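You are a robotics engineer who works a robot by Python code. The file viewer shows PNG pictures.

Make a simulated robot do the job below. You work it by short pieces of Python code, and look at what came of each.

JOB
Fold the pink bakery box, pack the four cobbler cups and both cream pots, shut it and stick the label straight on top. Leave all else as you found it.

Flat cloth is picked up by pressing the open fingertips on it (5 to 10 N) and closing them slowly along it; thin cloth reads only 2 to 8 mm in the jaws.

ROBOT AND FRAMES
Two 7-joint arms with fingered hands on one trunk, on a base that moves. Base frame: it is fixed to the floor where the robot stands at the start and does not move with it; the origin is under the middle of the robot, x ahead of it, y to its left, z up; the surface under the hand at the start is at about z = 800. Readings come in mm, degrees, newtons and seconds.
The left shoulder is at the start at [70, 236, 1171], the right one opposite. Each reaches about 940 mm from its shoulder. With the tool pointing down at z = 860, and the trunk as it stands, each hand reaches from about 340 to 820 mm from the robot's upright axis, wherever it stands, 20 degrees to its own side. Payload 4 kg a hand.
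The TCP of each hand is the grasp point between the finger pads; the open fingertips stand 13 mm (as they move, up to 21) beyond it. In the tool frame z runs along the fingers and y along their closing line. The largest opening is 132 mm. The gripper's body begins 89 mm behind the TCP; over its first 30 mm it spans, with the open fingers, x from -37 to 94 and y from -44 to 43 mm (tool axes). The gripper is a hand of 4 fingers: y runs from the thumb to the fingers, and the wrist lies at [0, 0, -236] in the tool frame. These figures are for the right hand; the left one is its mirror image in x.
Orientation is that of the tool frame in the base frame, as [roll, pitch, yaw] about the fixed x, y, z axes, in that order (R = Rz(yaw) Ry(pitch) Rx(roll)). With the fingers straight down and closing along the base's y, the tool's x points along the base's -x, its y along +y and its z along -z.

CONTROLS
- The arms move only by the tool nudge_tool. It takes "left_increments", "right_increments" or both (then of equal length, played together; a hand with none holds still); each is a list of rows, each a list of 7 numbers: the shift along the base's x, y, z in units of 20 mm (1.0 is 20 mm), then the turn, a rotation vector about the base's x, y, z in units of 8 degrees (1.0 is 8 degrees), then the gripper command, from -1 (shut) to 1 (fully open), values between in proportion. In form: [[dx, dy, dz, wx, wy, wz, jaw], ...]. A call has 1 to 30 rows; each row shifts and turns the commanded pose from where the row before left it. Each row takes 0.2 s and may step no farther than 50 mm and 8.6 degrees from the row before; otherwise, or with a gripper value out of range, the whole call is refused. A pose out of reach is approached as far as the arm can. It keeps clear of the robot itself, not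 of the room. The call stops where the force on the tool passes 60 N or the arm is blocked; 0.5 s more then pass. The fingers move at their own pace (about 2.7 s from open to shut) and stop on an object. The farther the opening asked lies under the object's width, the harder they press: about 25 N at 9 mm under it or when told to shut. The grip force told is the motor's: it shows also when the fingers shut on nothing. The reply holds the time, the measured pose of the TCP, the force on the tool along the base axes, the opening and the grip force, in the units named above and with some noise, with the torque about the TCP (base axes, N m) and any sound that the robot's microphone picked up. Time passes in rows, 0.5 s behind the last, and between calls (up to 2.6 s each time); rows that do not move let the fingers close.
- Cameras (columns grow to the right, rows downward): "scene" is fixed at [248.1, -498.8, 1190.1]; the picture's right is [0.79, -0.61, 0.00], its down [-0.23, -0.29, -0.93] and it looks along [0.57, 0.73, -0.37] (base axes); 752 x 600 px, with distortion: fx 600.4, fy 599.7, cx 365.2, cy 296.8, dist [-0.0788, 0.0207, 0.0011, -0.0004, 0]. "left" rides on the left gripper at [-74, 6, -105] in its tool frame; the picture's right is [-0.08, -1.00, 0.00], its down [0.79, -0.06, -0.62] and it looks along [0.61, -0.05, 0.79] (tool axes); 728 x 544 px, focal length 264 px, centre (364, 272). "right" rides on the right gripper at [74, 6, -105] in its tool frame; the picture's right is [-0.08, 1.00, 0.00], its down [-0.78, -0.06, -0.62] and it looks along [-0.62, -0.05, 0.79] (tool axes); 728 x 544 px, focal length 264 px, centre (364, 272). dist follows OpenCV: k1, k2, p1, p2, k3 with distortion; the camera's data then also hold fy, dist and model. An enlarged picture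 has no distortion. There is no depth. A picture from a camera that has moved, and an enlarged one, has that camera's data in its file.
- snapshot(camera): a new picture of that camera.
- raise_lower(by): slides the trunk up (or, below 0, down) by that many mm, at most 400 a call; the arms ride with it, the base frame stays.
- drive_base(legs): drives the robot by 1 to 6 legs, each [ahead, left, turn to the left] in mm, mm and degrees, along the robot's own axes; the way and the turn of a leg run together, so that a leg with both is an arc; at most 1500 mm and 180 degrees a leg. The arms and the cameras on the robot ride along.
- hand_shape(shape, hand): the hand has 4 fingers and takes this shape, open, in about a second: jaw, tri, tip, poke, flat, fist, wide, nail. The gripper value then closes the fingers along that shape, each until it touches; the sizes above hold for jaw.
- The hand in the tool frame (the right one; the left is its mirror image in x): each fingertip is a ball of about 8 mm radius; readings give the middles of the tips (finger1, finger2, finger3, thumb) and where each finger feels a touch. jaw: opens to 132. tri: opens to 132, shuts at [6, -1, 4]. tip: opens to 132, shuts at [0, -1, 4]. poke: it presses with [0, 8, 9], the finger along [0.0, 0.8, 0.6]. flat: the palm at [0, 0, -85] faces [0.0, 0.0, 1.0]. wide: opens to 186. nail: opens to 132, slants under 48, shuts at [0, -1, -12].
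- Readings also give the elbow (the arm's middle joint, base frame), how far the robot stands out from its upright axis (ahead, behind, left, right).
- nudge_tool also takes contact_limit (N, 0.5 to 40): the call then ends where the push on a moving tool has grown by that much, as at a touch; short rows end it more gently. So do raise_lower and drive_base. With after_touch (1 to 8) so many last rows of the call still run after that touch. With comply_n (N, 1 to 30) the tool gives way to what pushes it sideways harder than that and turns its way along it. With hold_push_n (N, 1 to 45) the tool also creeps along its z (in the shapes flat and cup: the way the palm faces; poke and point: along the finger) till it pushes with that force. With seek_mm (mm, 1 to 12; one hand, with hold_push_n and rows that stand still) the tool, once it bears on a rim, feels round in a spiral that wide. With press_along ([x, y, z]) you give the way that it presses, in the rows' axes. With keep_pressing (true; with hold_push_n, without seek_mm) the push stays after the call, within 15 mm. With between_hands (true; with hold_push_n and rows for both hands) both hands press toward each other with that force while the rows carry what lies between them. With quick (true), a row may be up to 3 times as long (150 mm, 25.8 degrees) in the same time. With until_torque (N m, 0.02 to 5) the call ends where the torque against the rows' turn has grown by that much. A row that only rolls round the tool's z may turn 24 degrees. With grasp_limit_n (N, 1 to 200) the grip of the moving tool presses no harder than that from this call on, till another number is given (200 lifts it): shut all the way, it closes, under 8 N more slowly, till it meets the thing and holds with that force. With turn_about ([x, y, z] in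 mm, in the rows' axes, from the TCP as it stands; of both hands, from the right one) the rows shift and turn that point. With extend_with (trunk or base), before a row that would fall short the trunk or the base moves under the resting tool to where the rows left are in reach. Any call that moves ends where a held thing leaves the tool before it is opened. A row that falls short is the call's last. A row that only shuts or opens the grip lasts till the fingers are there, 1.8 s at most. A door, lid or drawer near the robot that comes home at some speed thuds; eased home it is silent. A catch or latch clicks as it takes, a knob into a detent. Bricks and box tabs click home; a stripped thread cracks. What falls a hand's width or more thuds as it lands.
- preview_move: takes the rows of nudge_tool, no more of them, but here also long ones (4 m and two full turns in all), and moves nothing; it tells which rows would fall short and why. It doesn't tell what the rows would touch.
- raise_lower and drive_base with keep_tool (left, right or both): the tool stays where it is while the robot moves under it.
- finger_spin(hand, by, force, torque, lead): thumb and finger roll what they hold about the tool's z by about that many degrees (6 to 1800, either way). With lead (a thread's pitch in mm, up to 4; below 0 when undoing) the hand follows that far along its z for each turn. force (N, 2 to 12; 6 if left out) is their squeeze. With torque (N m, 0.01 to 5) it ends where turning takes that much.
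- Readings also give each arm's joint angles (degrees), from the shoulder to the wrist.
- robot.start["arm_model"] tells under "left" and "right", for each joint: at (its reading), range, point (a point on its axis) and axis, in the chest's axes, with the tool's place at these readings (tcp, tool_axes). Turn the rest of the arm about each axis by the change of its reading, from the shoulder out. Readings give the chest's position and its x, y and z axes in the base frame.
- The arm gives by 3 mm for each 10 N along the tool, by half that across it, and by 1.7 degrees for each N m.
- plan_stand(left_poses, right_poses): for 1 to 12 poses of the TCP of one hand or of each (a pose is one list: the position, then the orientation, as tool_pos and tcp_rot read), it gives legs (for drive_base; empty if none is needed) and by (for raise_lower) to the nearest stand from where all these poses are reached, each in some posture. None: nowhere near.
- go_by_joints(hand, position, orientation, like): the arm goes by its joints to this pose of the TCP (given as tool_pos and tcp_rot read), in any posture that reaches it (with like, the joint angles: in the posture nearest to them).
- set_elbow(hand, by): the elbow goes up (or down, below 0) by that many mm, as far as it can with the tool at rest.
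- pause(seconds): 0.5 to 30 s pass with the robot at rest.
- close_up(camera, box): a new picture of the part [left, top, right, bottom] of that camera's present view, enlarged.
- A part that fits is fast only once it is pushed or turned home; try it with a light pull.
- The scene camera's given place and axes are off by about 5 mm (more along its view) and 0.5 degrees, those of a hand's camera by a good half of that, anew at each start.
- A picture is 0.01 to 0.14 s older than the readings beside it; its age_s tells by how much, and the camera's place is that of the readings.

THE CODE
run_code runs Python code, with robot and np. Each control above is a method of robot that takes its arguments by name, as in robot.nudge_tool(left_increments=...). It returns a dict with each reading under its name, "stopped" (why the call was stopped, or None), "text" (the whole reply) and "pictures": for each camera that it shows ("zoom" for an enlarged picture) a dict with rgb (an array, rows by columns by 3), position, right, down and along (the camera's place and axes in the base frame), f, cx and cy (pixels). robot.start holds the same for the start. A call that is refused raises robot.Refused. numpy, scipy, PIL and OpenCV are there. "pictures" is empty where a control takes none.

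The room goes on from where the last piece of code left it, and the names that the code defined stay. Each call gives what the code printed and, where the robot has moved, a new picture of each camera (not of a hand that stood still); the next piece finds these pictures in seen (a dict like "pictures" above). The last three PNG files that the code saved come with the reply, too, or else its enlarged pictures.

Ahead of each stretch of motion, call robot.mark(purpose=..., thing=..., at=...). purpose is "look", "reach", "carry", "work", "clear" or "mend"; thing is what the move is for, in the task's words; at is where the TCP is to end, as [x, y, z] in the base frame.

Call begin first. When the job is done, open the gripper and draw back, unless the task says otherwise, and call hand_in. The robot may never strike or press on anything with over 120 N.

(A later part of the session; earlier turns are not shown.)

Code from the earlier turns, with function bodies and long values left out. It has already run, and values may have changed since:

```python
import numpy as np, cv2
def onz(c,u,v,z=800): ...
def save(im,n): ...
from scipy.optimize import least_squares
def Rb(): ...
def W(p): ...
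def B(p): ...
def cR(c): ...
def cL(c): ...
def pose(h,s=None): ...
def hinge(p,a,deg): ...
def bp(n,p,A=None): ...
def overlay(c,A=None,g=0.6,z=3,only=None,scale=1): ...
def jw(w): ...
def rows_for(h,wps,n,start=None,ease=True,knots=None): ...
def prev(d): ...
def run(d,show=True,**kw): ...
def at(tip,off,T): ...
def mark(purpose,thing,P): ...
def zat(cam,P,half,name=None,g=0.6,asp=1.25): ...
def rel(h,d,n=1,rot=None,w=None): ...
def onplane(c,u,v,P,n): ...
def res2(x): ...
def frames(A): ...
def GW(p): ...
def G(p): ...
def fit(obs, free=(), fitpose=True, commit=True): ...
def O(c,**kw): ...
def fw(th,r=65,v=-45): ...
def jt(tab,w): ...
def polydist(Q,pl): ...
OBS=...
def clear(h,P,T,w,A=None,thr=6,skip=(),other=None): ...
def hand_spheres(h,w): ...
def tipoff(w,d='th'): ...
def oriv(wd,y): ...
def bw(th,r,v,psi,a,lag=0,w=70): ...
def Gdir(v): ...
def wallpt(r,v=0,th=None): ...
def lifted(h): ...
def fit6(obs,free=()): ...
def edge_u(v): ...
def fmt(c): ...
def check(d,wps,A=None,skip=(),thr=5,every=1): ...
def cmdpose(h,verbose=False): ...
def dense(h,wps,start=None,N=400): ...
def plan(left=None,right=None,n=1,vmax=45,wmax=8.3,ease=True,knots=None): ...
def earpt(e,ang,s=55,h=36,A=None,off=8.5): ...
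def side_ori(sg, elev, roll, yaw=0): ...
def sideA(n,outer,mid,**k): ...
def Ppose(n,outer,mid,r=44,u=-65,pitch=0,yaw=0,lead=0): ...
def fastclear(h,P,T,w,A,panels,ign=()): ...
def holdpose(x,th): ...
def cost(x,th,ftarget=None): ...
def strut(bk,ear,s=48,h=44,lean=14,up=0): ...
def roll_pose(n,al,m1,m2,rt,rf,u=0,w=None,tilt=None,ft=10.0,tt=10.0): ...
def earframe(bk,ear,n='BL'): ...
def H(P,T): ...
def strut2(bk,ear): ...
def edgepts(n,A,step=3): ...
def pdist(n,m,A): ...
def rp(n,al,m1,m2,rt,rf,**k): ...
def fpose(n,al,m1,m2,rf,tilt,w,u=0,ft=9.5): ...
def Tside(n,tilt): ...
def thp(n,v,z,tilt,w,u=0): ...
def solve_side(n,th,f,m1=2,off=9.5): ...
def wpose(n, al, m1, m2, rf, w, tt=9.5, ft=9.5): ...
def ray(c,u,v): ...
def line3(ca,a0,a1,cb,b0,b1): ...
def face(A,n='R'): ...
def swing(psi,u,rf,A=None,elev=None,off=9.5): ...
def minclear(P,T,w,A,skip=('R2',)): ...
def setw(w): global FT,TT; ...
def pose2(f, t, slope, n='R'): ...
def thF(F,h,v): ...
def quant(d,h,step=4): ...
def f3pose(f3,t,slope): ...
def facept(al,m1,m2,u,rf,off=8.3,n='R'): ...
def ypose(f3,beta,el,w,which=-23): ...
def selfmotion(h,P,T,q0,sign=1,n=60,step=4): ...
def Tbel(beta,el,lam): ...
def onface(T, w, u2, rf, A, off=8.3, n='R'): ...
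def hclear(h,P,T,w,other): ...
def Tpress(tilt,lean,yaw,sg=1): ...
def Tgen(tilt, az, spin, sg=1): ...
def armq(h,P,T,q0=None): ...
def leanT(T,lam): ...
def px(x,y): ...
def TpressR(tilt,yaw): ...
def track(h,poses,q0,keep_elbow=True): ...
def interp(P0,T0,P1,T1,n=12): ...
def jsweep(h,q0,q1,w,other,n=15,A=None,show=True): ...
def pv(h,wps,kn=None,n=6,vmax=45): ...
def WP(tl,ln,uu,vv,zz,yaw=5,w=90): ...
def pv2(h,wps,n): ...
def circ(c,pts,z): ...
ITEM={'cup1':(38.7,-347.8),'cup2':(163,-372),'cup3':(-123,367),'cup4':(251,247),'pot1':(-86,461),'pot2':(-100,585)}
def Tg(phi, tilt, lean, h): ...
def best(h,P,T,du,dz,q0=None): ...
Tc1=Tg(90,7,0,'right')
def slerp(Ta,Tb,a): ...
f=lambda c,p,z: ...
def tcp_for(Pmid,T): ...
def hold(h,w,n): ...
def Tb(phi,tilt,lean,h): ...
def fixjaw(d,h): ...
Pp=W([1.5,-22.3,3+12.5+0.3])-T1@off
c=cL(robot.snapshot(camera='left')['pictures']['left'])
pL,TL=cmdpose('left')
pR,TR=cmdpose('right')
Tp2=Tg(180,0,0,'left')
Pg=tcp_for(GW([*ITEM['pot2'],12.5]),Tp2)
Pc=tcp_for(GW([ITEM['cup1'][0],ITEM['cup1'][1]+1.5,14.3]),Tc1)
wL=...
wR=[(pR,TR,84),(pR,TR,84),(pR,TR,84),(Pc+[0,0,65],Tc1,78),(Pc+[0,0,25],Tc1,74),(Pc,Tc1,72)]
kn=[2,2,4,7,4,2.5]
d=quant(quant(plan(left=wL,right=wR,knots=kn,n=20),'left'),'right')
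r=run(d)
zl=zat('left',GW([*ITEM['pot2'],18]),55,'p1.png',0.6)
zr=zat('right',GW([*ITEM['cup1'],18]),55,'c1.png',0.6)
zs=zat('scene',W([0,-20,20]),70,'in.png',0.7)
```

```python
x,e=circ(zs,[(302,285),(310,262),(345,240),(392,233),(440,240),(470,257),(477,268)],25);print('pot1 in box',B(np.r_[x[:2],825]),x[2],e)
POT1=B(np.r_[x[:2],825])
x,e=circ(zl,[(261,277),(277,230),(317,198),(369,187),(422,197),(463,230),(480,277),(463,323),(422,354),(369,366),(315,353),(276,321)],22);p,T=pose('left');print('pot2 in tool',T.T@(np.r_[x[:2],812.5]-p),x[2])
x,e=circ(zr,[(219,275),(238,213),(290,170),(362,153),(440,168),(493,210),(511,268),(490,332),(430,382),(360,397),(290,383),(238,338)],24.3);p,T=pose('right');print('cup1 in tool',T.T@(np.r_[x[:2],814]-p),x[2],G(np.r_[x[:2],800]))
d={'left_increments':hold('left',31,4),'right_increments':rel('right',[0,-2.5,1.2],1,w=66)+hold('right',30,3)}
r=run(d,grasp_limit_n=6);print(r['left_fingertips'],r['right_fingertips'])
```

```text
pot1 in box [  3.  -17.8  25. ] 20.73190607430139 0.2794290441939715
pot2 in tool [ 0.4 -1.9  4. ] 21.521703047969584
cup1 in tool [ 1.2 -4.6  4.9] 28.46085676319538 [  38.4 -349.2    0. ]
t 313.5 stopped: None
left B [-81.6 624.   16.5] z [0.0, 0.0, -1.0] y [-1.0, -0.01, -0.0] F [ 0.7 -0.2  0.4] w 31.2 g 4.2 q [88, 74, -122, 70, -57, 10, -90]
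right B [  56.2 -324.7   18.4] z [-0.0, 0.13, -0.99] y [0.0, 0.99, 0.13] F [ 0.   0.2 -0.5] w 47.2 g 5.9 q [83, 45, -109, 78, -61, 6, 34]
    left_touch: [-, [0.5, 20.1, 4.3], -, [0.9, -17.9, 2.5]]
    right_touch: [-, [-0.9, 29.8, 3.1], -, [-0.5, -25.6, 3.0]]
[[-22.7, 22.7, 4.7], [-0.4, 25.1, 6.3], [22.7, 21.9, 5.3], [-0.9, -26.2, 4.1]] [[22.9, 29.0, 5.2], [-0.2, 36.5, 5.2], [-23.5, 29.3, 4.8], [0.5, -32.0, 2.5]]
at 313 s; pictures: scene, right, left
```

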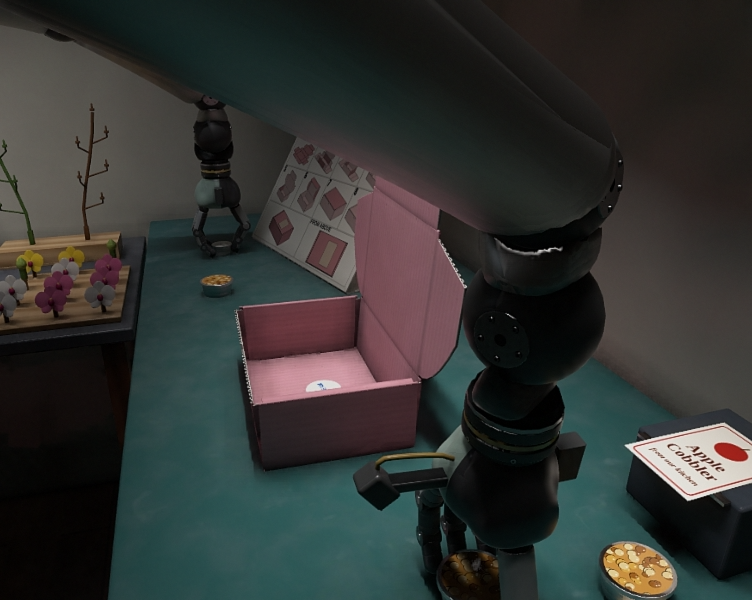

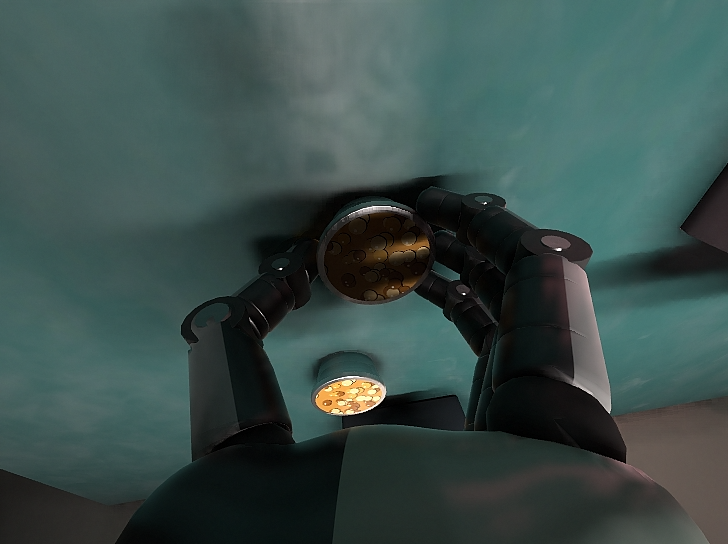

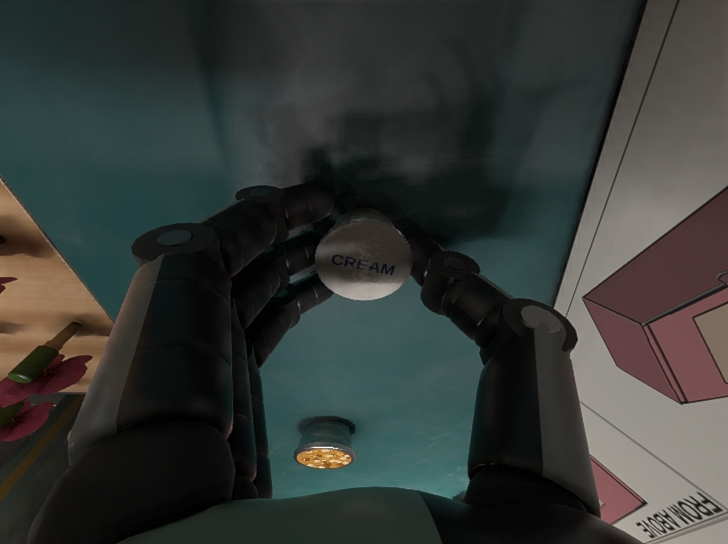

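```python
pL,TL=cmdpose('left');off=np.array([0.4,1.0,4.0])
T1=Tb(162,0,0,'left');Pp=W([3,24,3+12.5+0.3])-T1@off
OBS['pot1']=(W([3.2,-20.5,3]),21.5,22)
wL=[(pL+Gdir([3,-8,45]),TL,31),(W([-40,330,112]),slerp(TL,T1,0.5),31),(W([-6,105,120]),T1,31),(Pp+Rb()@[-1,8,68],T1,31),(Pp+[0,0,30],T1,31)]
kn=[2,7,5.5,3,2.5]
d=fixjaw(plan(left=wL,knots=kn,n=20),'left');prev(d)
check(d,{'left':wL,'knots':kn},thr=8,skip=('pot2','base','table'))
print([B(p).round().tolist() for p,_ in rows_for('left',wL,len(d['left_increments']),knots=kn)[1]])
print(clear('left',Pp,T1,31,thr=12),clear('left',Pp,T1,56,thr=12))
mark('carry','second cream pot into the box',Pp)
r=run(d)
zl=zat('left',W([3,-5,25]),60,'p1.png',0.6)
```

```text
26 rows: every row is in reach
left fingertips at the last pose, as now bent (base frame): [[600.0, 93.0, 845.0], [583.0, 78.0, 844.0], [572.0, 57.0, 845.0], [622.0, 44.0, 846.0]]
[[-82.0, 623.0, 25.0], [-81.0, 621.0, 42.0], [-80.0, 617.0, 59.0], [-77.0, 608.0, 69.0], [-74.0, 588.0, 77.0], [-70.0, 559.0, 85.0], [-65.0, 523.0, 92.0], [-60.0, 483.0, 98.0], [-55.0, 440.0, 103.0], [-49.0, 398.0, 107.0], [-44.0, 358.0, 110.0], [-39.0, 323.0, 112.0], [-34.0, 287.0, 114.0], [-28.0, 251.0, 116.0], [-22.0, 215.0, 117.0], [-17.0, 180.0, 119.0], [-12.0, 147.0, 119.0], [-8.0, 118.0, 120.0], [-4.0, 92.0, 119.0], [-1.0, 67.0, 112.0], [1.0, 46.0, 101.0], [3.0, 33.0, 89.0], [4.0, 29.0, 78.0], [4.0, 26.0, 66.0], [4.0, 24.0, 55.0], [4.0, 24.0, 50.0]]
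{'base': [(3.4, np.str_('f1tip')), (3.4, np.str_('f2tip')), (3.4, np.str_('f3tip'))], 'table': [(6.4, np.str_('f1tip')), (6.4, np.str_('f2tip')), (6.4, np.str_('f3tip'))], 'pot1': [(11.6, np.str_('f3tip'))]} {'base': [(3.3, np.str_('f1tip')), (3.3, np.str_('f2tip')), (3.3, np.str_('f3tip'))], 'table': [(6.3, np.str_('f1tip')), (6.3, np.str_('f2tip')), (6.3, np.str_('f3tip'))]}
t 319.6 stopped: None
left B [ 4.  23.5 50. ] z [-0.0, -0.0, -1.0] y [-0.95, 0.31, 0.0] F [-1.8 -0.2 -0.7] w 31.4 g 2.1 q [91, 11, -116, 88, -64, 2, -31]
right B [  56.9 -327.8   20.2] z [-0.0, 0.13, -0.99] y [0.0, 0.99, 0.13] F [-0.  -0.2  0.6] w 45.9 g 5.7 q [84, 46, -110, 79, -61, 6, 35]
    left_touch: [-, [-0.8, 20.1, 4.2], -, [0.4, -17.8, 2.2]]
    right_touch: [-, [0.1, 28.8, 3.2], -, [0.3, -24.8, 2.0]]
at 320 s; pictures: scene, left, p1.png
```

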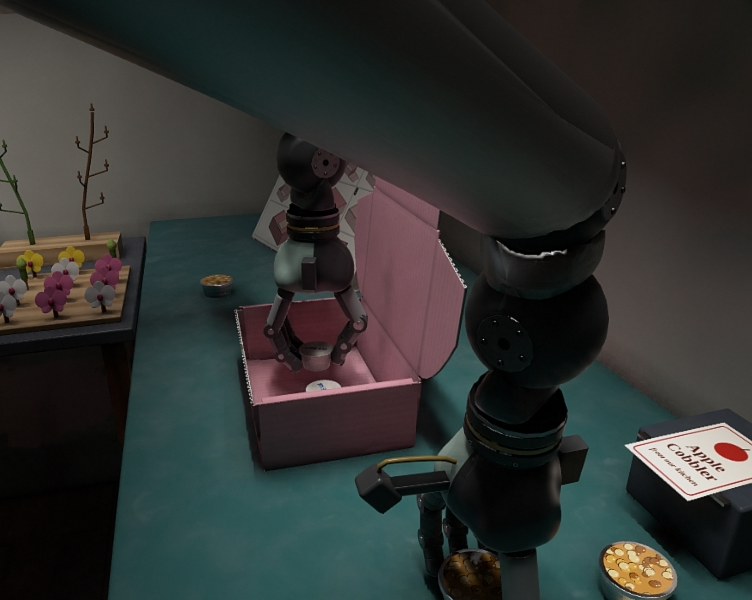

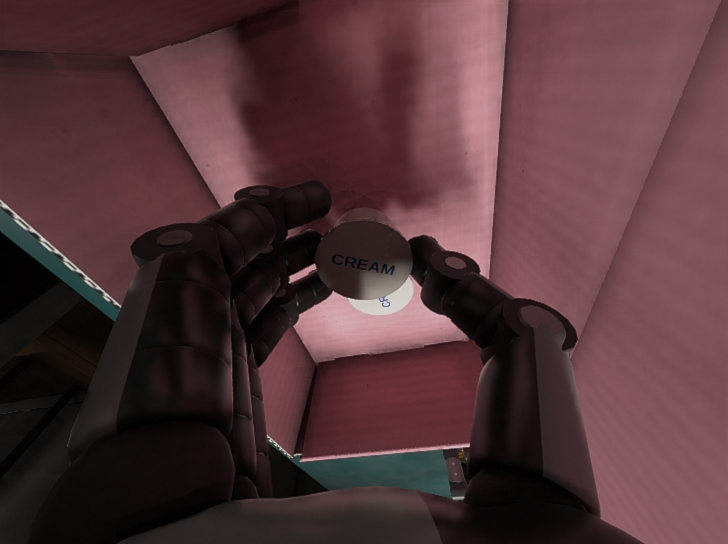

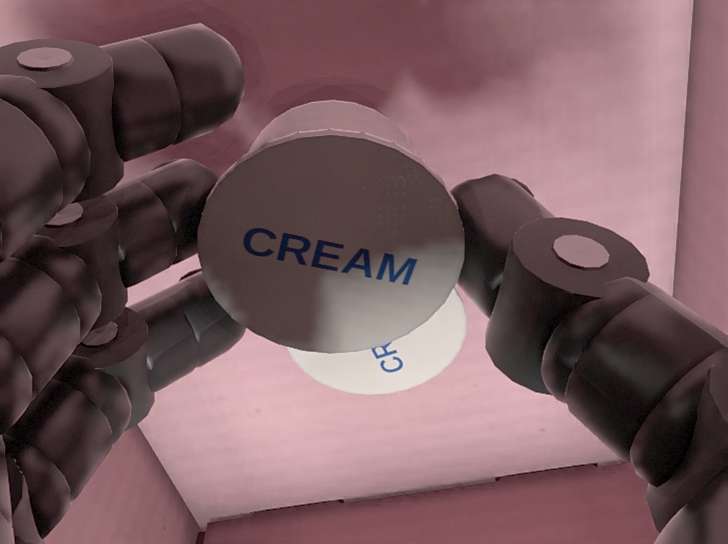

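```python
def circr(c,pts,z,r):
    P=np.array([onz(c,u,v,800+z) for u,v in pts])[:,:2]
    s=least_squares(lambda x:np.linalg.norm(P-x,axis=1)-r,P.mean(0)+(c['position'][:2]-P.mean(0))*0.1);return np.r_[s.x,800+z],np.abs(s.fun).max()
x1,e=circr(zl,[(289,350),(305,372),(340,390),(380,394),(420,385),(452,360),(466,325),(459,292)],25,21.4);print('pot1',B(x1),e)
zt=B(pose('left')[0])[2]-16.5+22
x2,e=circ(zl,[(198,245),(215,190),(265,148),(330,135),(395,147),(445,187),(464,240),(447,297),(400,338),(333,353),(268,340),(217,300)],zt);print('pot2',B(np.r_[x2[:2],800+zt]),x2[2],e)
zs=zat('scene',W([3,0,35]),55,'in.png',0.7)
```

```text
pot1 [  1.8 -22.4  25. ] 0.6631533220048524
pot2 [ 2.3 23.5 55.5] 21.898108627031775 0.22177022645235311
at 320 s; pictures: in.png
```

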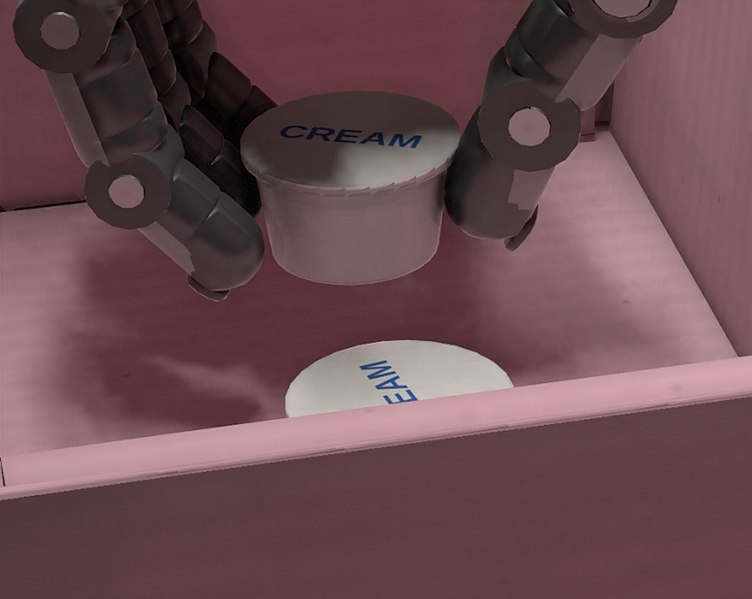

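```python
r=run({'left_increments':rel('left',[0,-0.3,-20],2)+rel('left',[0,0,-7],1)+rel('left',[0,0,-3.3],1)})
mark('clear','second cream pot',pose('left')[0]+[0,0,100])
r=run({'left_increments':hold('left',56,1)})
zl=zat('left',W([3,0,25]),60,'p1.png',0.6)
OBS['pot1']=(W([2,-22,3]),21.5,22);OBS['pot2']=(W([2.3,23,3]),21.5,22)
pL,TL=cmdpose('left');pR,TR=cmdpose('right')
Tc3=Tg(275,7,0,'left');Pg=tcp_for(GW([ITEM['cup3'][0],ITEM['cup3'][1]-0.5,14.6]),Tc3)
offR=np.array([0.5,0,4.5]);T2=Tb(90,7,0,'right');Pp=W([-42,56,3+14+0.3])-T2@offR
print(B(Pp),clear('right',Pp,T2,62,thr=12,skip=('cup1',)))
wL=[(pL+[0,0,45],TL,60),(pL+Rb()@[-5,40,92],TL,66),(W([-35,190,118]),slerp(TL,Tc3,0.25),76),(W([-85,340,95]),slerp(TL,Tc3,0.8),76),(Pg+[0,0,40],Tc3,76),(Pg,Tc3,72)]
wR=[(pR+[0,0,20],TR,30),(pR+Rb()@[-15,10,65],TR,30),(W([-10,-235,118]),T2,30),(W([-42,-50,124]),T2,30),(W([-42,45,100]),T2,30),(Pp+Rb()@[0,-1,32],T2,30)]
kn=[2,2,4,6,4,3]
d=fixjaw(quant(plan(left=wL,right=wR,knots=kn,n=20),'left'),'right');prev(d)
check(d,{'left':wL,'right':wR,'knots':kn},thr=6,skip=('base','table','cup1'))
n=len(d['left_increments'])
for a,b in zip(rows_for('left',wL,n,knots=kn)[1],rows_for('right',wR,n,knots=kn)[1]): print(B(a[0]).round(),B(b[0]).round())
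```

```text
t 320.9 stopped: None
left B [ 3.7 24.9 20.1] z [-0.0, -0.0, -1.0] y [-0.95, 0.31, 0.0] F [-0.5 -0.1 -0.5] w 31.4 g 2.0 q [88, 10, -117, 84, -62, 1, -33]
right B [  56.9 -327.7   20.2] z [-0.0, 0.13, -0.99] y [0.0, 0.99, 0.13] F [-0.2 -0.3 -0.2] w 45.9 g 5.7 q [84, 46, -110, 79, -61, 6, 35]
    left_touch: [-, [0.5, 19.6, 4.3], -, [-0.4, -17.6, 2.6]]
    right_touch: [-, [-0.1, 28.7, 2.7], -, [0.2, -25.7, 2.3]]
t 322.3 stopped: None
left B [ 3.7 25.  20.4] z [-0.0, -0.0, -1.0] y [-0.95, 0.31, 0.0] F [ 0.1  0.  -0.6] w 54.5 g 0.1 q [88, 10, -117, 85, -62, 1, -33]
right B [  56.9 -327.7   20.2] z [-0.0, 0.13, -0.99] y [0.0, 0.99, 0.13] F [ 0.8 -0.2  0.7] w 45.9 g 5.9 q [84, 46, -110, 79, -61, 6, 35]
    right_touch: [-, [0.4, 28.6, 2.6], -, [0.3, -24.9, 2.4]]
[-41.5  55.5  21.8] {'base': [(1.5, np.str_('thtip')), (6.0, np.str_('thdist')), (10.0, np.str_('f1tip'))], 'F': [(7.6, np.str_('f1tip')), (7.8, np.str_('f1dist')), (7.8, np.str_('f1mid'))], 'FL': [(5.3, np.str_('f1prox')), (5.3, np.str_('f2prox')), (5.7, np.str_('f3prox'))], 'L': [(8.6, np.str_('f1prox')), (8.6, np.str_('f2prox')), (8.6, np.str_('f3prox'))], 'L1': [(3.7, np.str_('f1prox')), (3.7, np.str_('f2prox')), (3.7, np.str_('f3prox'))], 'L2': [(1.1, np.str_('f1prox')), (1.1, np.str_('f2prox')), (1.1, np.str_('f3prox'))], 'table': [(4.5, np.str_('thtip')), (9.0, np.str_('thdist'))]}
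28 rows: every row is in reach
left fingertips at the last pose, as now bent (base frame): [[608.0, 413.0, 818.0], [630.0, 406.0, 818.0], [652.0, 400.0, 818.0], [652.0, 475.0, 811.0]]
right fingertips at the last pose, as now bent (base frame): [[561.0, 141.0, 852.0], [585.0, 139.0, 853.0], [603.0, 123.0, 852.0], [560.0, 77.0, 847.0]]
0 {'left': {'pot2': (4.9, 'f2tip')}}
27 {'left': {'table': (1.3, 'thtip')}}
[ 4. 24. 27.] [  57. -326.   22.]
[ 4. 24. 41.] [  57. -326.   27.]
[ 4. 24. 59.] [  57. -326.   37.]
[ 4. 29. 79.] [  55. -325.   51.]
[  1.  47. 102.] [  48. -320.   72.]
[ -1.  67. 112.] [  41. -314.   87.]
[ -6.  90. 114.] [  31. -304.   96.]
[-13. 116. 116.] [  19. -289.  105.]
[-21. 143. 117.] [   7. -271.  111.]
[-29. 169. 118.] [  -3. -252.  116.]
[-36. 193. 118.] [ -11. -232.  118.]
[-43. 216. 117.] [ -17. -211.  120.]
[-50. 238. 115.] [ -23. -187.  121.]
[-57. 260. 113.] [ -29. -161.  122.]
[-65. 281. 109.] [ -34. -134.  123.]
[-71. 301. 105.] [ -38. -108.  123.]
[-78. 319. 101.] [-40. -82. 124.]
[-83. 335.  97.] [-42. -59. 124.]
[-88. 348.  92.] [-42. -37. 123.]
[-93. 362.  86.] [-42. -13. 121.]
[-98. 375.  79.] [-42.  10. 116.]
[-101.  385.   71.] [-42.  29. 110.]
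[-103.  390.   63.] [-42.  42. 103.]
[-104.  391.   54.] [-42.  47.  95.]
[-104.  391.   44.] [-42.  51.  85.]
[-104.  391.   33.] [-42.  53.  72.]
[-104.  391.   24.] [-42.  54.  60.]
[-104.  391.   19.] [-42.  54.  54.]
at 322 s; pictures: scene, left, p1.png
```

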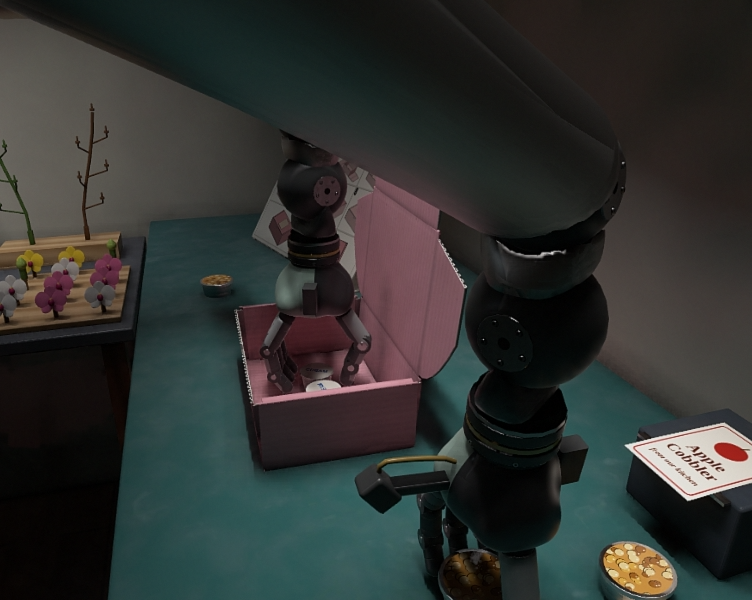

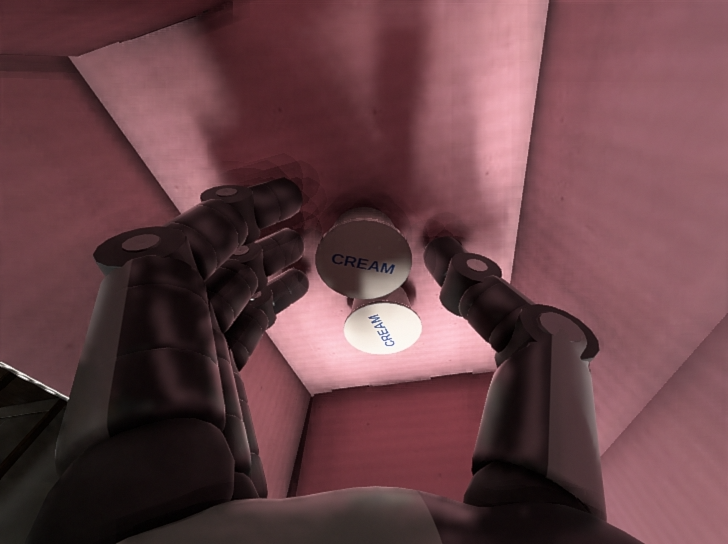

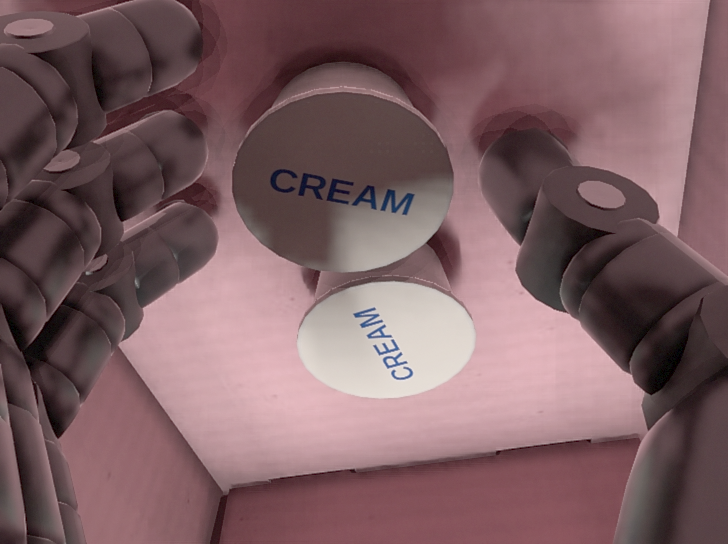

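```python
xa,e=circ(zl,[(297,342),(310,310),(345,287),(390,281),(435,287),(465,307),(476,335),(463,366),(430,390),(387,399),(340,390),(310,370)],25);print(B(np.r_[xa[:2],825]),xa[2],e)
xb,e=circ(zl,[(232,180),(248,135),(290,102),(343,92),(398,102),(438,133),(453,180),(438,225),(398,260),(343,272),(290,260),(250,227)],25);print(B(np.r_[xb[:2],825]),xb[2],e)
OBS['pot1']=(np.r_[xa[:2],803],21.5,22);OBS['pot2']=(np.r_[xb[:2],803],21.5,22)
d['left_increments'][-1][2]+=0.7/20
mark('carry','first cobbler cup into the box (left hand reaches for the next)',Pp)
r=run(d)
zl=zat('left',GW([*ITEM['cup3'],18]),55,'p1.png',0.6)
c=cR(robot.snapshot(camera='right')['pictures']['right']);save(overlay(c,scale=2,only=['base','L2','F','Bk','L','R2']),'r.png')
zr=zat('right',W([-25,45,35]),70,'c1.png',0.6)
```

```text
[  3.  -24.8  25. ] 21.95562395178277 0.6115104745258506
[ 3.5 22.8 25. ] 21.717166025695697 0.4110762571086575
t 328.4 stopped: None
left B [-105.2  393.6   20.4] z [0.01, -0.12, -0.99] y [0.08, -0.99, 0.12] F [0.2 0.1 0.6] w 72.0 g 0.0 q [86, 74, -117, 107, -57, -4, 35]
right B [-41.2  54.   53.7] z [0.01, 0.12, -0.99] y [-0.0, 0.99, 0.12] F [-0.6 -0.2 -1. ] w 46.0 g 6.1 q [84, 5, -107, 88, -65, -4, 83]
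    right_touch: [-, [-0.5, 28.7, 3.5], -, [-0.1, -24.3, 2.3]]
at 328 s; pictures: scene, right, left, p1.png, r.png, c1.png
```

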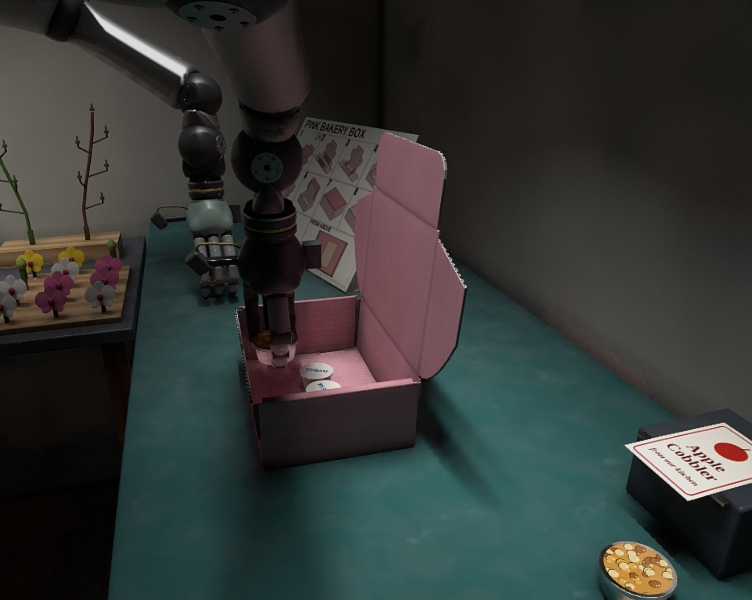

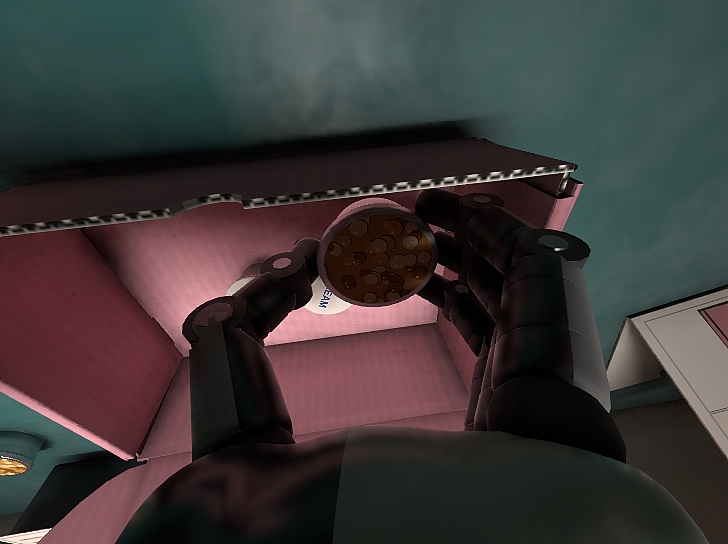

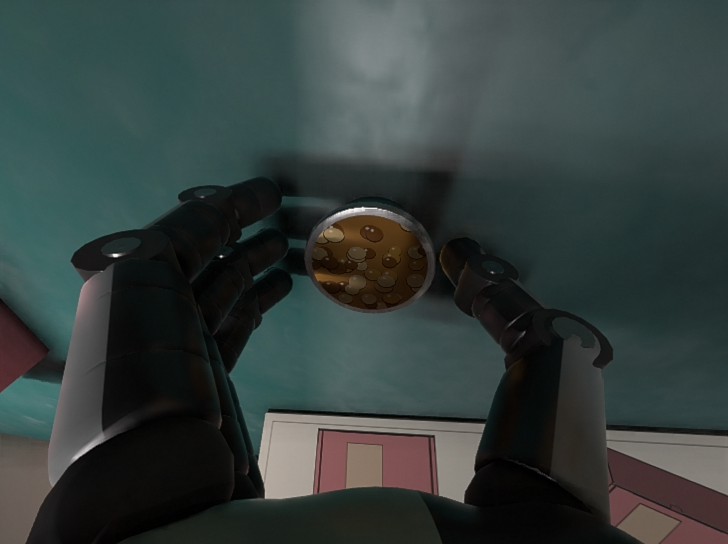

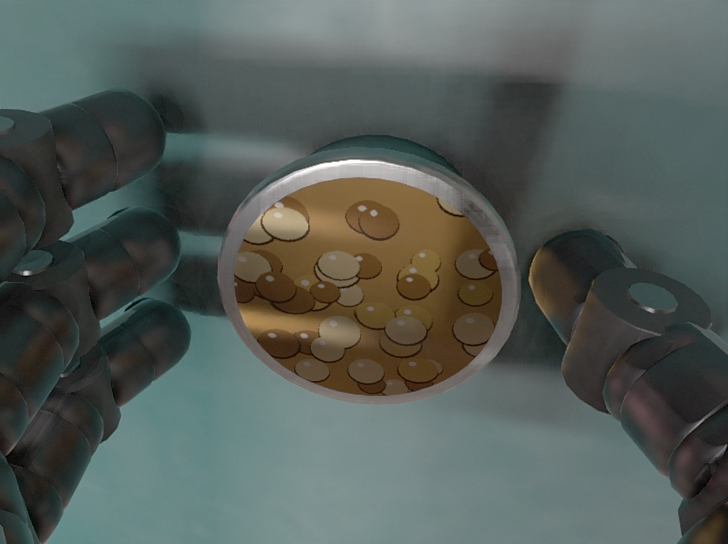

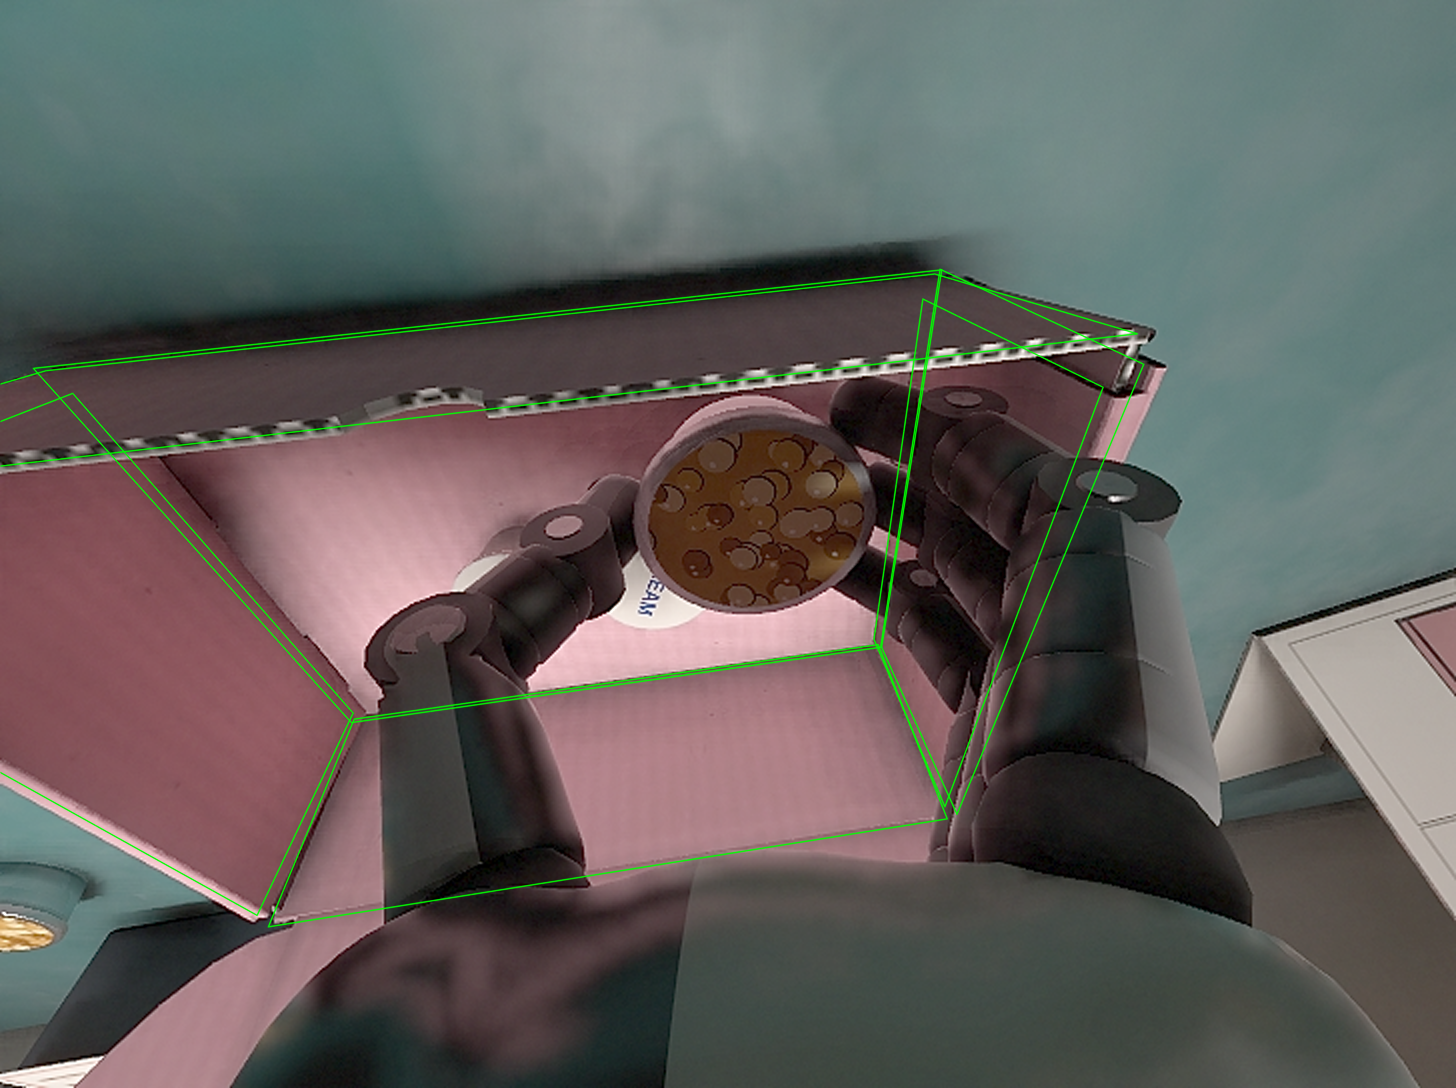

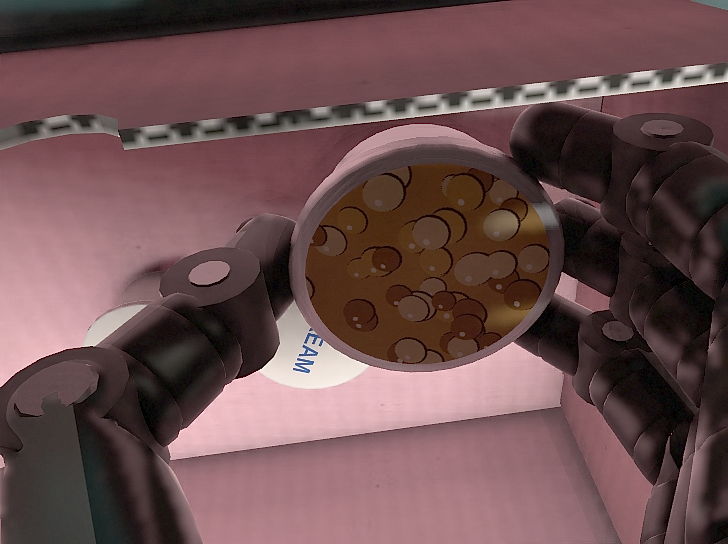

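```python
p,T=pose('right');zt=B(p)[2]-18.4+24.3
x,e=circ(zr,[(293,262),(310,203),(360,162),(425,148),(495,160),(545,198),(564,250),(548,308),(497,355),(425,372),(355,357),(308,315)],zt);print('cup1',B(np.r_[x[:2],800+zt]),x[2],e)
x1,e=circr(zr,[(262,371),(285,385),(320,387),(350,379),(366,367)],25,21.5);print('pot2',B(x1),e)
x,e=circ(zl,[(220,272),(240,213),(295,172),(365,160),(440,174),(497,215),(519,280),(500,345),(445,390),(372,404),(298,387),(242,338)],24.3);p,T=pose('left');print('cup3 in tool',T.T@(np.r_[x[:2],815]-p),x[2],G(np.r_[x[:2],800]))
cRr=c
obs=[(cRr,'F',(-156.6,120,3),1145/2,341/2),(cRr,'F',(-156.6,10,3),489/2,416/2),(cRr,'F',(-156.6,-10,3),342/2,430/2)]
for o in obs: print(B(onz(cRr,o[3],o[4],800+78.2)),bp(o[1],o[2]))
```

```text
cup1 [-40.3  58.8  59.6] 28.814290366746913 1.403600745217787
pot2 [ 3.  27.4 25. ] 0.67303628810091
cup3 in tool [3.1 0.3 5.5] 29.277644685733417 [-121.5  368.2    0. ]
[-82.8 122.4  78.2] [-84.6 120.   78.5]
[-83.2  14.4  78.2] [-84.6  10.   78.5]
[-83.7  -7.8  78.2] [-84.6 -10.   78.5]
at 328 s; pictures: none, as the robot has not moved
```

```python
d={'right_increments':rel('right',[-1.3,1.3,-20],2)+rel('right',[0,0,-8],1)+rel('right',[0,0,-4.0],1)+rel('right',[0,0,0],1),
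   'left_increments':rel('left',[2.3,-0.8,-0.6],1,w=66)+hold('left',30,4)}
r=run(d,grasp_limit_n=6);print(r['left_fingertips'],r['right_fingertips'])
ZL=B(pose('left')[0])[2]
```

```text
t 329.9 stopped: None
left B [-101.3  392.4   19.9] z [0.01, -0.12, -0.99] y [0.08, -0.99, 0.12] F [-0.3  0.1  0.6] w 48.5 g 5.9 q [86, 74, -117, 106, -57, -4, 35]
right B [-42.1  56.7  21.1] z [0.01, 0.12, -0.99] y [-0.0, 0.99, 0.12] F [-0.2 -0.5  0.4] w 46.0 g 6.1 q [81, 4, -109, 85, -63, -6, 80]
    left_touch: [-, [0.7, 29.2, 3.3], -, [0.3, -27.3, 1.7]]
    right_touch: [-, [-0.8, 29.2, 3.2], -, [-0.4, -25.3, 1.3]]
[[-22.7, 31.0, 5.2], [-0.3, 35.1, 6.7], [23.0, 30.0, 5.1], [0.4, -33.7, 4.0]] [[23.2, 27.8, 5.3], [0.1, 35.3, 4.6], [-22.9, 28.4, 4.9], [0.3, -31.7, 3.3]]
at 330 s; pictures: scene, right, left
```

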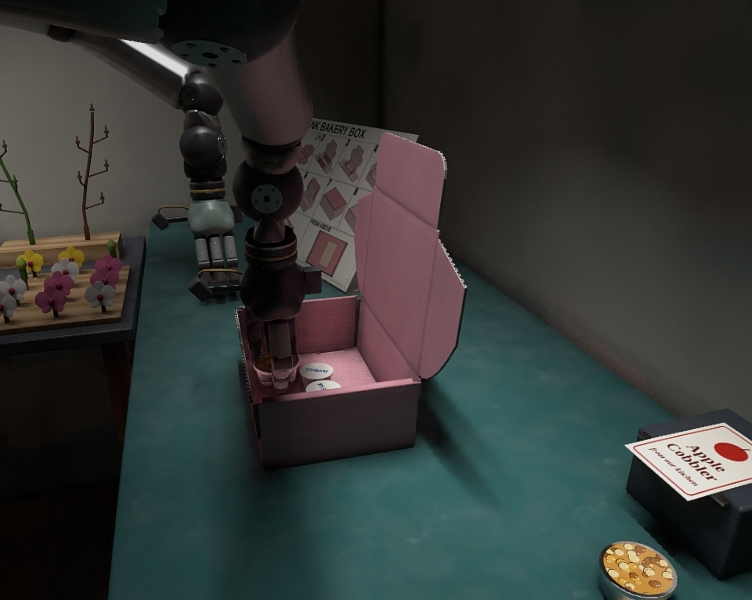

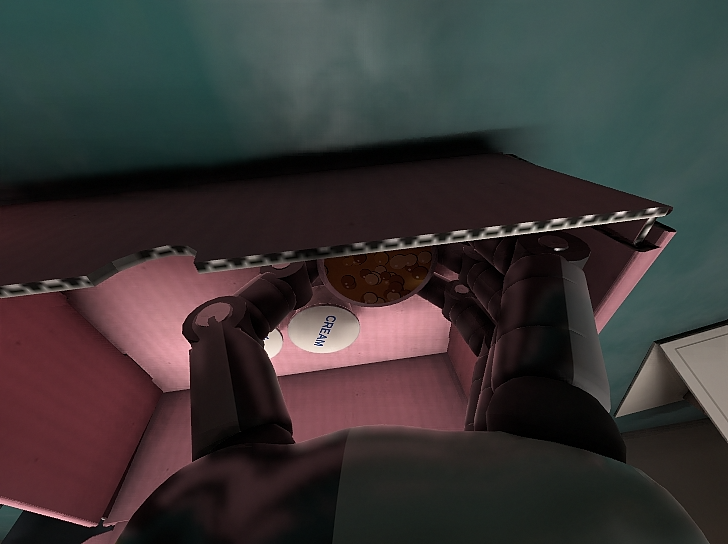

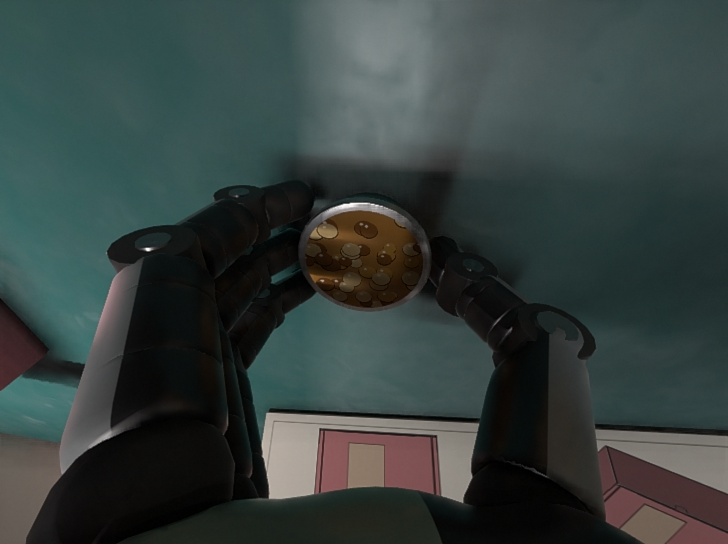

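```python
mark('clear','first cobbler cup',pose('right')[0]+[0,0,100])
r=run({'right_increments':hold('right',63,1)})
OBS['cup1']=(W([-42,56,3]),28.7,24.3);OBS['pot1']=(W([3,-23.5,3]),21.5,22);OBS['pot2']=(W([3.3,24,3]),21.5,22)
pL,TL=cmdpose('left');pR,TR=cmdpose('right')
Tc2=Tg(90,7,12,'right');Pg=tcp_for(GW([ITEM['cup2'][0],ITEM['cup2'][1]-1.0,15.2]),Tc2)
T3=Tb(270,7,0,'left');Pp=W([-42,-56,3+ZL])-np.r_[(T3@np.array([0,-0.5,4.5]))[:2],0]
print(B(Pp),clear('left',Pp,T3,63,thr=9,skip=('cup3','base','table')))
for ln in(10,12,15):
    Tq=Tb(90,7,ln,'right');print(ln,{k:(v[0][0],str(v[0][1])) for k,v in clear('right',tcp_for(W([46.5,56,18.2]),Tq),Tq,63,thr=12,skip=('cup2','table')).items()})
wR=[(pR+[0,0,45],TR,63),(pR+Rb()@[3,-40,95],TR,70),(W([-15,-150,122]),TR,76),(W([110,-300,100]),Tc2,76),(Pg+Gdir([-5,0,40]),Tc2,76),(Pg,Tc2,72)]
wL=[(pL+[0,0,20],TL,30),(pL+Rb()@[5,-15,65],TL,30),(W([-70,265,116]),T3,30),(W([-44,55,124]),T3,30),(W([-42,-45,100]),T3,30),(Pp+Rb()@[0,1,32],T3,30)]
kn=[2,2,4.5,6,4,3]
d=fixjaw(quant(plan(left=wL,right=wR,knots=kn,n=20),'right'),'left');prev(d)
check(d,{'left':wL,'right':wR,'knots':kn},thr=6,skip=('base','table','cup3'))
n=len(d['left_increments'])
for a,b in zip(rows_for('left',wL,n,knots=kn)[1],rows_for('right',wR,n,knots=kn)[1]): print(B(a[0]).round(),B(b[0]).round())
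```

```text
t 331.6 stopped: None
left B [-101.   392.4   19.5] z [0.01, -0.12, -0.99] y [0.08, -0.99, 0.12] F [ 1.2 -0.3  0.4] w 45.7 g 6.5 q [86, 74, -117, 106, -57, -4, 35]
right B [-40.5  56.   22. ] z [0.01, 0.12, -0.99] y [0.0, 0.99, 0.12] F [ 0.4 -0.6  2.9] w 65.2 g 5.0 q [81, 4, -109, 85, -63, -6, 80]
    left_touch: [-, [0.2, 28.4, 3.2], -, [0.7, -27.6, 1.9]]
    right_touch: [-, [0.1, 61.4, -12.0], [-23.0, 66.0, -44.9], [1.9, -48.2, 13.8]]
[-42.  -55.9  22.9] {'F': [(7.1, np.str_('f1tip')), (7.4, np.str_('f1dist')), (7.4, np.str_('f1mid'))], 'FR': [(4.6, np.str_('f1prox')), (4.6, np.str_('f2prox')), (5.3, np.str_('f3prox'))], 'R': [(7.9, np.str_('f1prox')), (7.9, np.str_('f2prox')), (7.9, np.str_('f3prox'))], 'R1': [(2.7, np.str_('f1prox')), (2.7, np.str_('f2prox')), (2.7, np.str_('f3prox'))], 'R2': [(0.4, np.str_('f1prox')), (0.4, np.str_('f2prox')), (0.4, np.str_('f3prox'))], 'table': [(5.6, np.str_('thtip'))]}
10 {'base': (2.5, 'thtip'), 'Bk': (3.9, 'f3tip'), 'lid': (3.4, 'block'), 'BL': (3.6, 'f1prox'), 'L': (6.9, 'f1prox'), 'L1': (1.9, 'f3prox'), 'L2': (-0.6, 'f1prox'), 'table': (5.5, 'thtip')}
12 {'base': (2.4, 'thtip'), 'Bk': (4.1, 'f3tip'), 'lid': (7.8, 'block'), 'BL': (3.4, 'f1prox'), 'L': (6.7, 'f1prox'), 'L1': (2.0, 'f3prox'), 'L2': (-0.8, 'f1prox'), 'table': (5.4, 'thtip'), 'pot2': (11.8, 'thdist')}
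15 {'base': (2.4, 'thtip'), 'Bk': (4.5, 'f3tip'), 'BL': (3.2, 'f1prox'), 'L': (6.5, 'f1prox'), 'L1': (2.0, 'f3prox'), 'L2': (-1.0, 'f1prox'), 'table': (5.4, 'thtip'), 'pot2': (10.9, 'thdist')}
22 rows: every row is in reach
left fingertips at the last pose, as now bent (base frame): [[497.0, -13.0, 853.0], [517.0, -27.0, 853.0], [540.0, -30.0, 853.0], [542.0, 36.0, 847.0]]
right fingertips at the last pose, as now bent (base frame): [[621.0, -305.0, 814.0], [642.0, -313.0, 819.0], [661.0, -324.0, 824.0], [610.0, -390.0, 811.0]]
0 {'left': {'table': (6.0, 'thtip')}, 'right': {'FL': (6.0, 'f1prox'), 'L1': (2.4, 'f1prox'), 'L2': (1.2, 'f1prox'), 'cup1': (2.7, 'f2tip')}}
1 {'right': {'L1': (4.5, 'f1mid'), 'L2': (3.0, 'f1mid')}}
21 {'right': {'table': (1.9, 'thtip')}}
[-101.  390.   22.] [-43.  56.  31.]
[-101.  390.   30.] [-43.  56.  49.]
[-101.  389.   45.] [-43.  54.  75.]
[-98. 382.  72.] [-41.  32. 107.]
[-95. 369.  89.] [-39.   4. 118.]
[-89. 349.  99.] [-35. -33. 120.]
[-82. 322. 107.] [-29. -76. 121.]
[-75. 292. 113.] [ -22. -119.  122.]
[-69. 261. 116.] [ -14. -154.  122.]
[-64. 227. 119.] [   1. -185.  121.]
[-58. 189. 121.] [  22. -215.  118.]
[-52. 149. 122.] [  48. -243.  114.]
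[-48. 109. 123.] [  74. -268.  109.]
[-45.  73. 124.] [  98. -290.  103.]
[-44.  41. 124.] [ 119. -308.   97.]
[-43.   8. 119.] [ 141. -325.   88.]
[-42. -22. 112.] [ 160. -339.   76.]
[-42. -42. 103.] [ 173. -348.   64.]
[-42. -49.  93.] [ 177. -348.   51.]
[-42. -53.  77.] [ 179. -348.   38.]
[-42. -55.  63.] [ 180. -348.   26.]
[-42. -55.  55.] [ 180. -348.   20.]
at 332 s; pictures: scene, right
```

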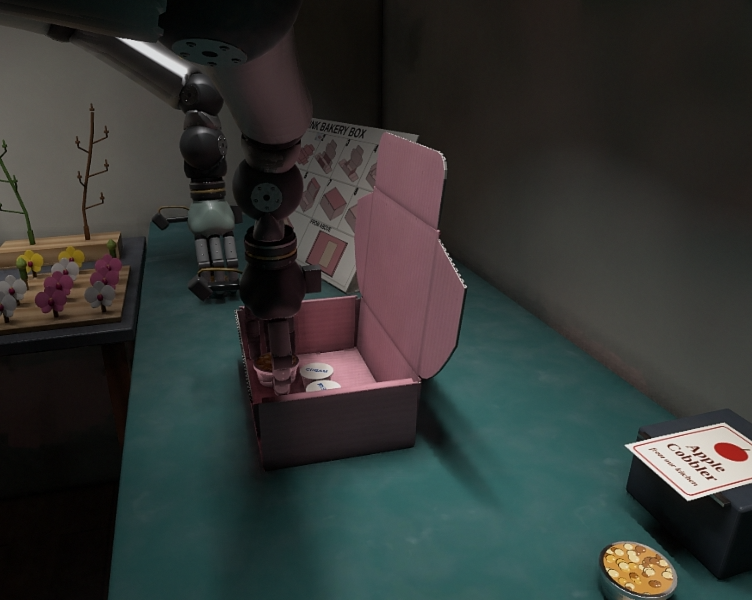

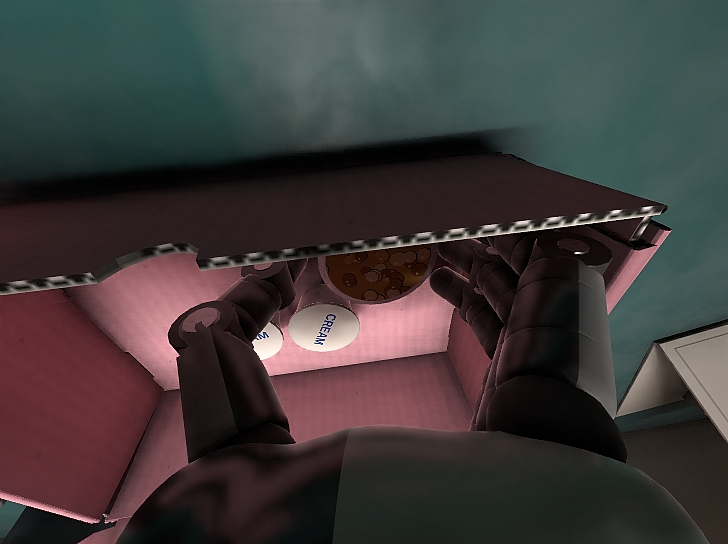

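```python
pR,TR=cmdpose('right')
Pp=W([-42,-55,3+ZL-0.2])-np.r_[(T3@np.array([0,-0.5,4.5]))[:2],0]
wR=[(pR+Rb()@[0,-1.5,14],TR,63),(pR+Rb()@[0,-3,50],TR,63),(pR+Rb()@[3,-40,95],TR,70),(W([-15,-150,122]),TR,76),(W([110,-300,100]),Tc2,76),(Pg+Gdir([-5,0,40]),Tc2,76),(Pg+[0,0,0.5],Tc2,72)]
wL=[(pL+[0,0,8],TL,30),(pL+[0,0,30],TL,30),(pL+Rb()@[5,-15,68],TL,30),(W([-70,265,116]),T3,30),(W([-44,55,124]),T3,30),(W([-42,-45,100]),T3,30),(Pp+Rb()@[0,1,32],T3,30)]
kn=[1.2,1.6,2,4.5,6,4,3]
d=fixjaw(quant(plan(left=wL,right=wR,knots=kn,n=24),'right'),'left');prev(d)
mark('carry','third cobbler cup into the box (right hand reaches for the next)',Pp)
r=run(d)
zr=zat('right',GW([*ITEM['cup2'],18]),55,'c1.png',0.6)
c=cL(robot.snapshot(camera='left')['pictures']['left']);save(overlay(c,scale=2,only=['base','L2','F','Bk','R','R2']),'l.png')
zl=zat('left',W([-25,-45,35]),70,'p1.png',0.6)
```

```text
24 rows: every row is in reach
left fingertips at the last pose, as now bent (base frame): [[498.0, -12.0, 853.0], [517.0, -26.0, 853.0], [541.0, -29.0, 853.0], [543.0, 37.0, 847.0]]
right fingertips at the last pose, as now bent (base frame): [[620.0, -305.0, 815.0], [641.0, -313.0, 819.0], [661.0, -324.0, 825.0], [609.0, -390.0, 811.0]]
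t 332.4 stopped: stopped in row 2 (right hand): the held thing left the tool; the commanded pose is now the measured one
left B [-102.8  393.4   17.7] z [0.01, -0.12, -0.99] y [0.08, -0.99, 0.12] F [ 0.6 -0.4  0.3] w 45.1 g 6.4 q [86, 74, -117, 106, -57, -4, 35]
right B [-42.8  54.9  21.1] z [0.01, 0.12, -0.99] y [-0.0, 0.99, 0.12] F [-0.9  0.4  1.8] w 62.1 g 0.0 q [81, 4, -109, 85, -63, -6, 80]
    left_touch: [-, [-1.1, 29.1, 4.1], -, [0.1, -27.1, 2.7]]
    right_touch: [-, -, -, [1.9, -45.2, 12.3]]
Traceback (most recent call last):
  File "code201", line 11, in <module>
    zl=zat('left',W([-25,-45,35]),70,'p1.png',0.6)
  File "code13", line 10, in zat
    z=corr(zoom(cam,box),CP[cam])
           ~~~~^^^^^^^^^
  File "code3", line 3, in zoom
    r=robot.close_up(camera=cam,box=[int(b) for b in box]); z=r['pictures']['zoom']
Refused: -245 is not a number from 0 to 728
at 332 s; pictures: scene, right, c1.png, l.png
```

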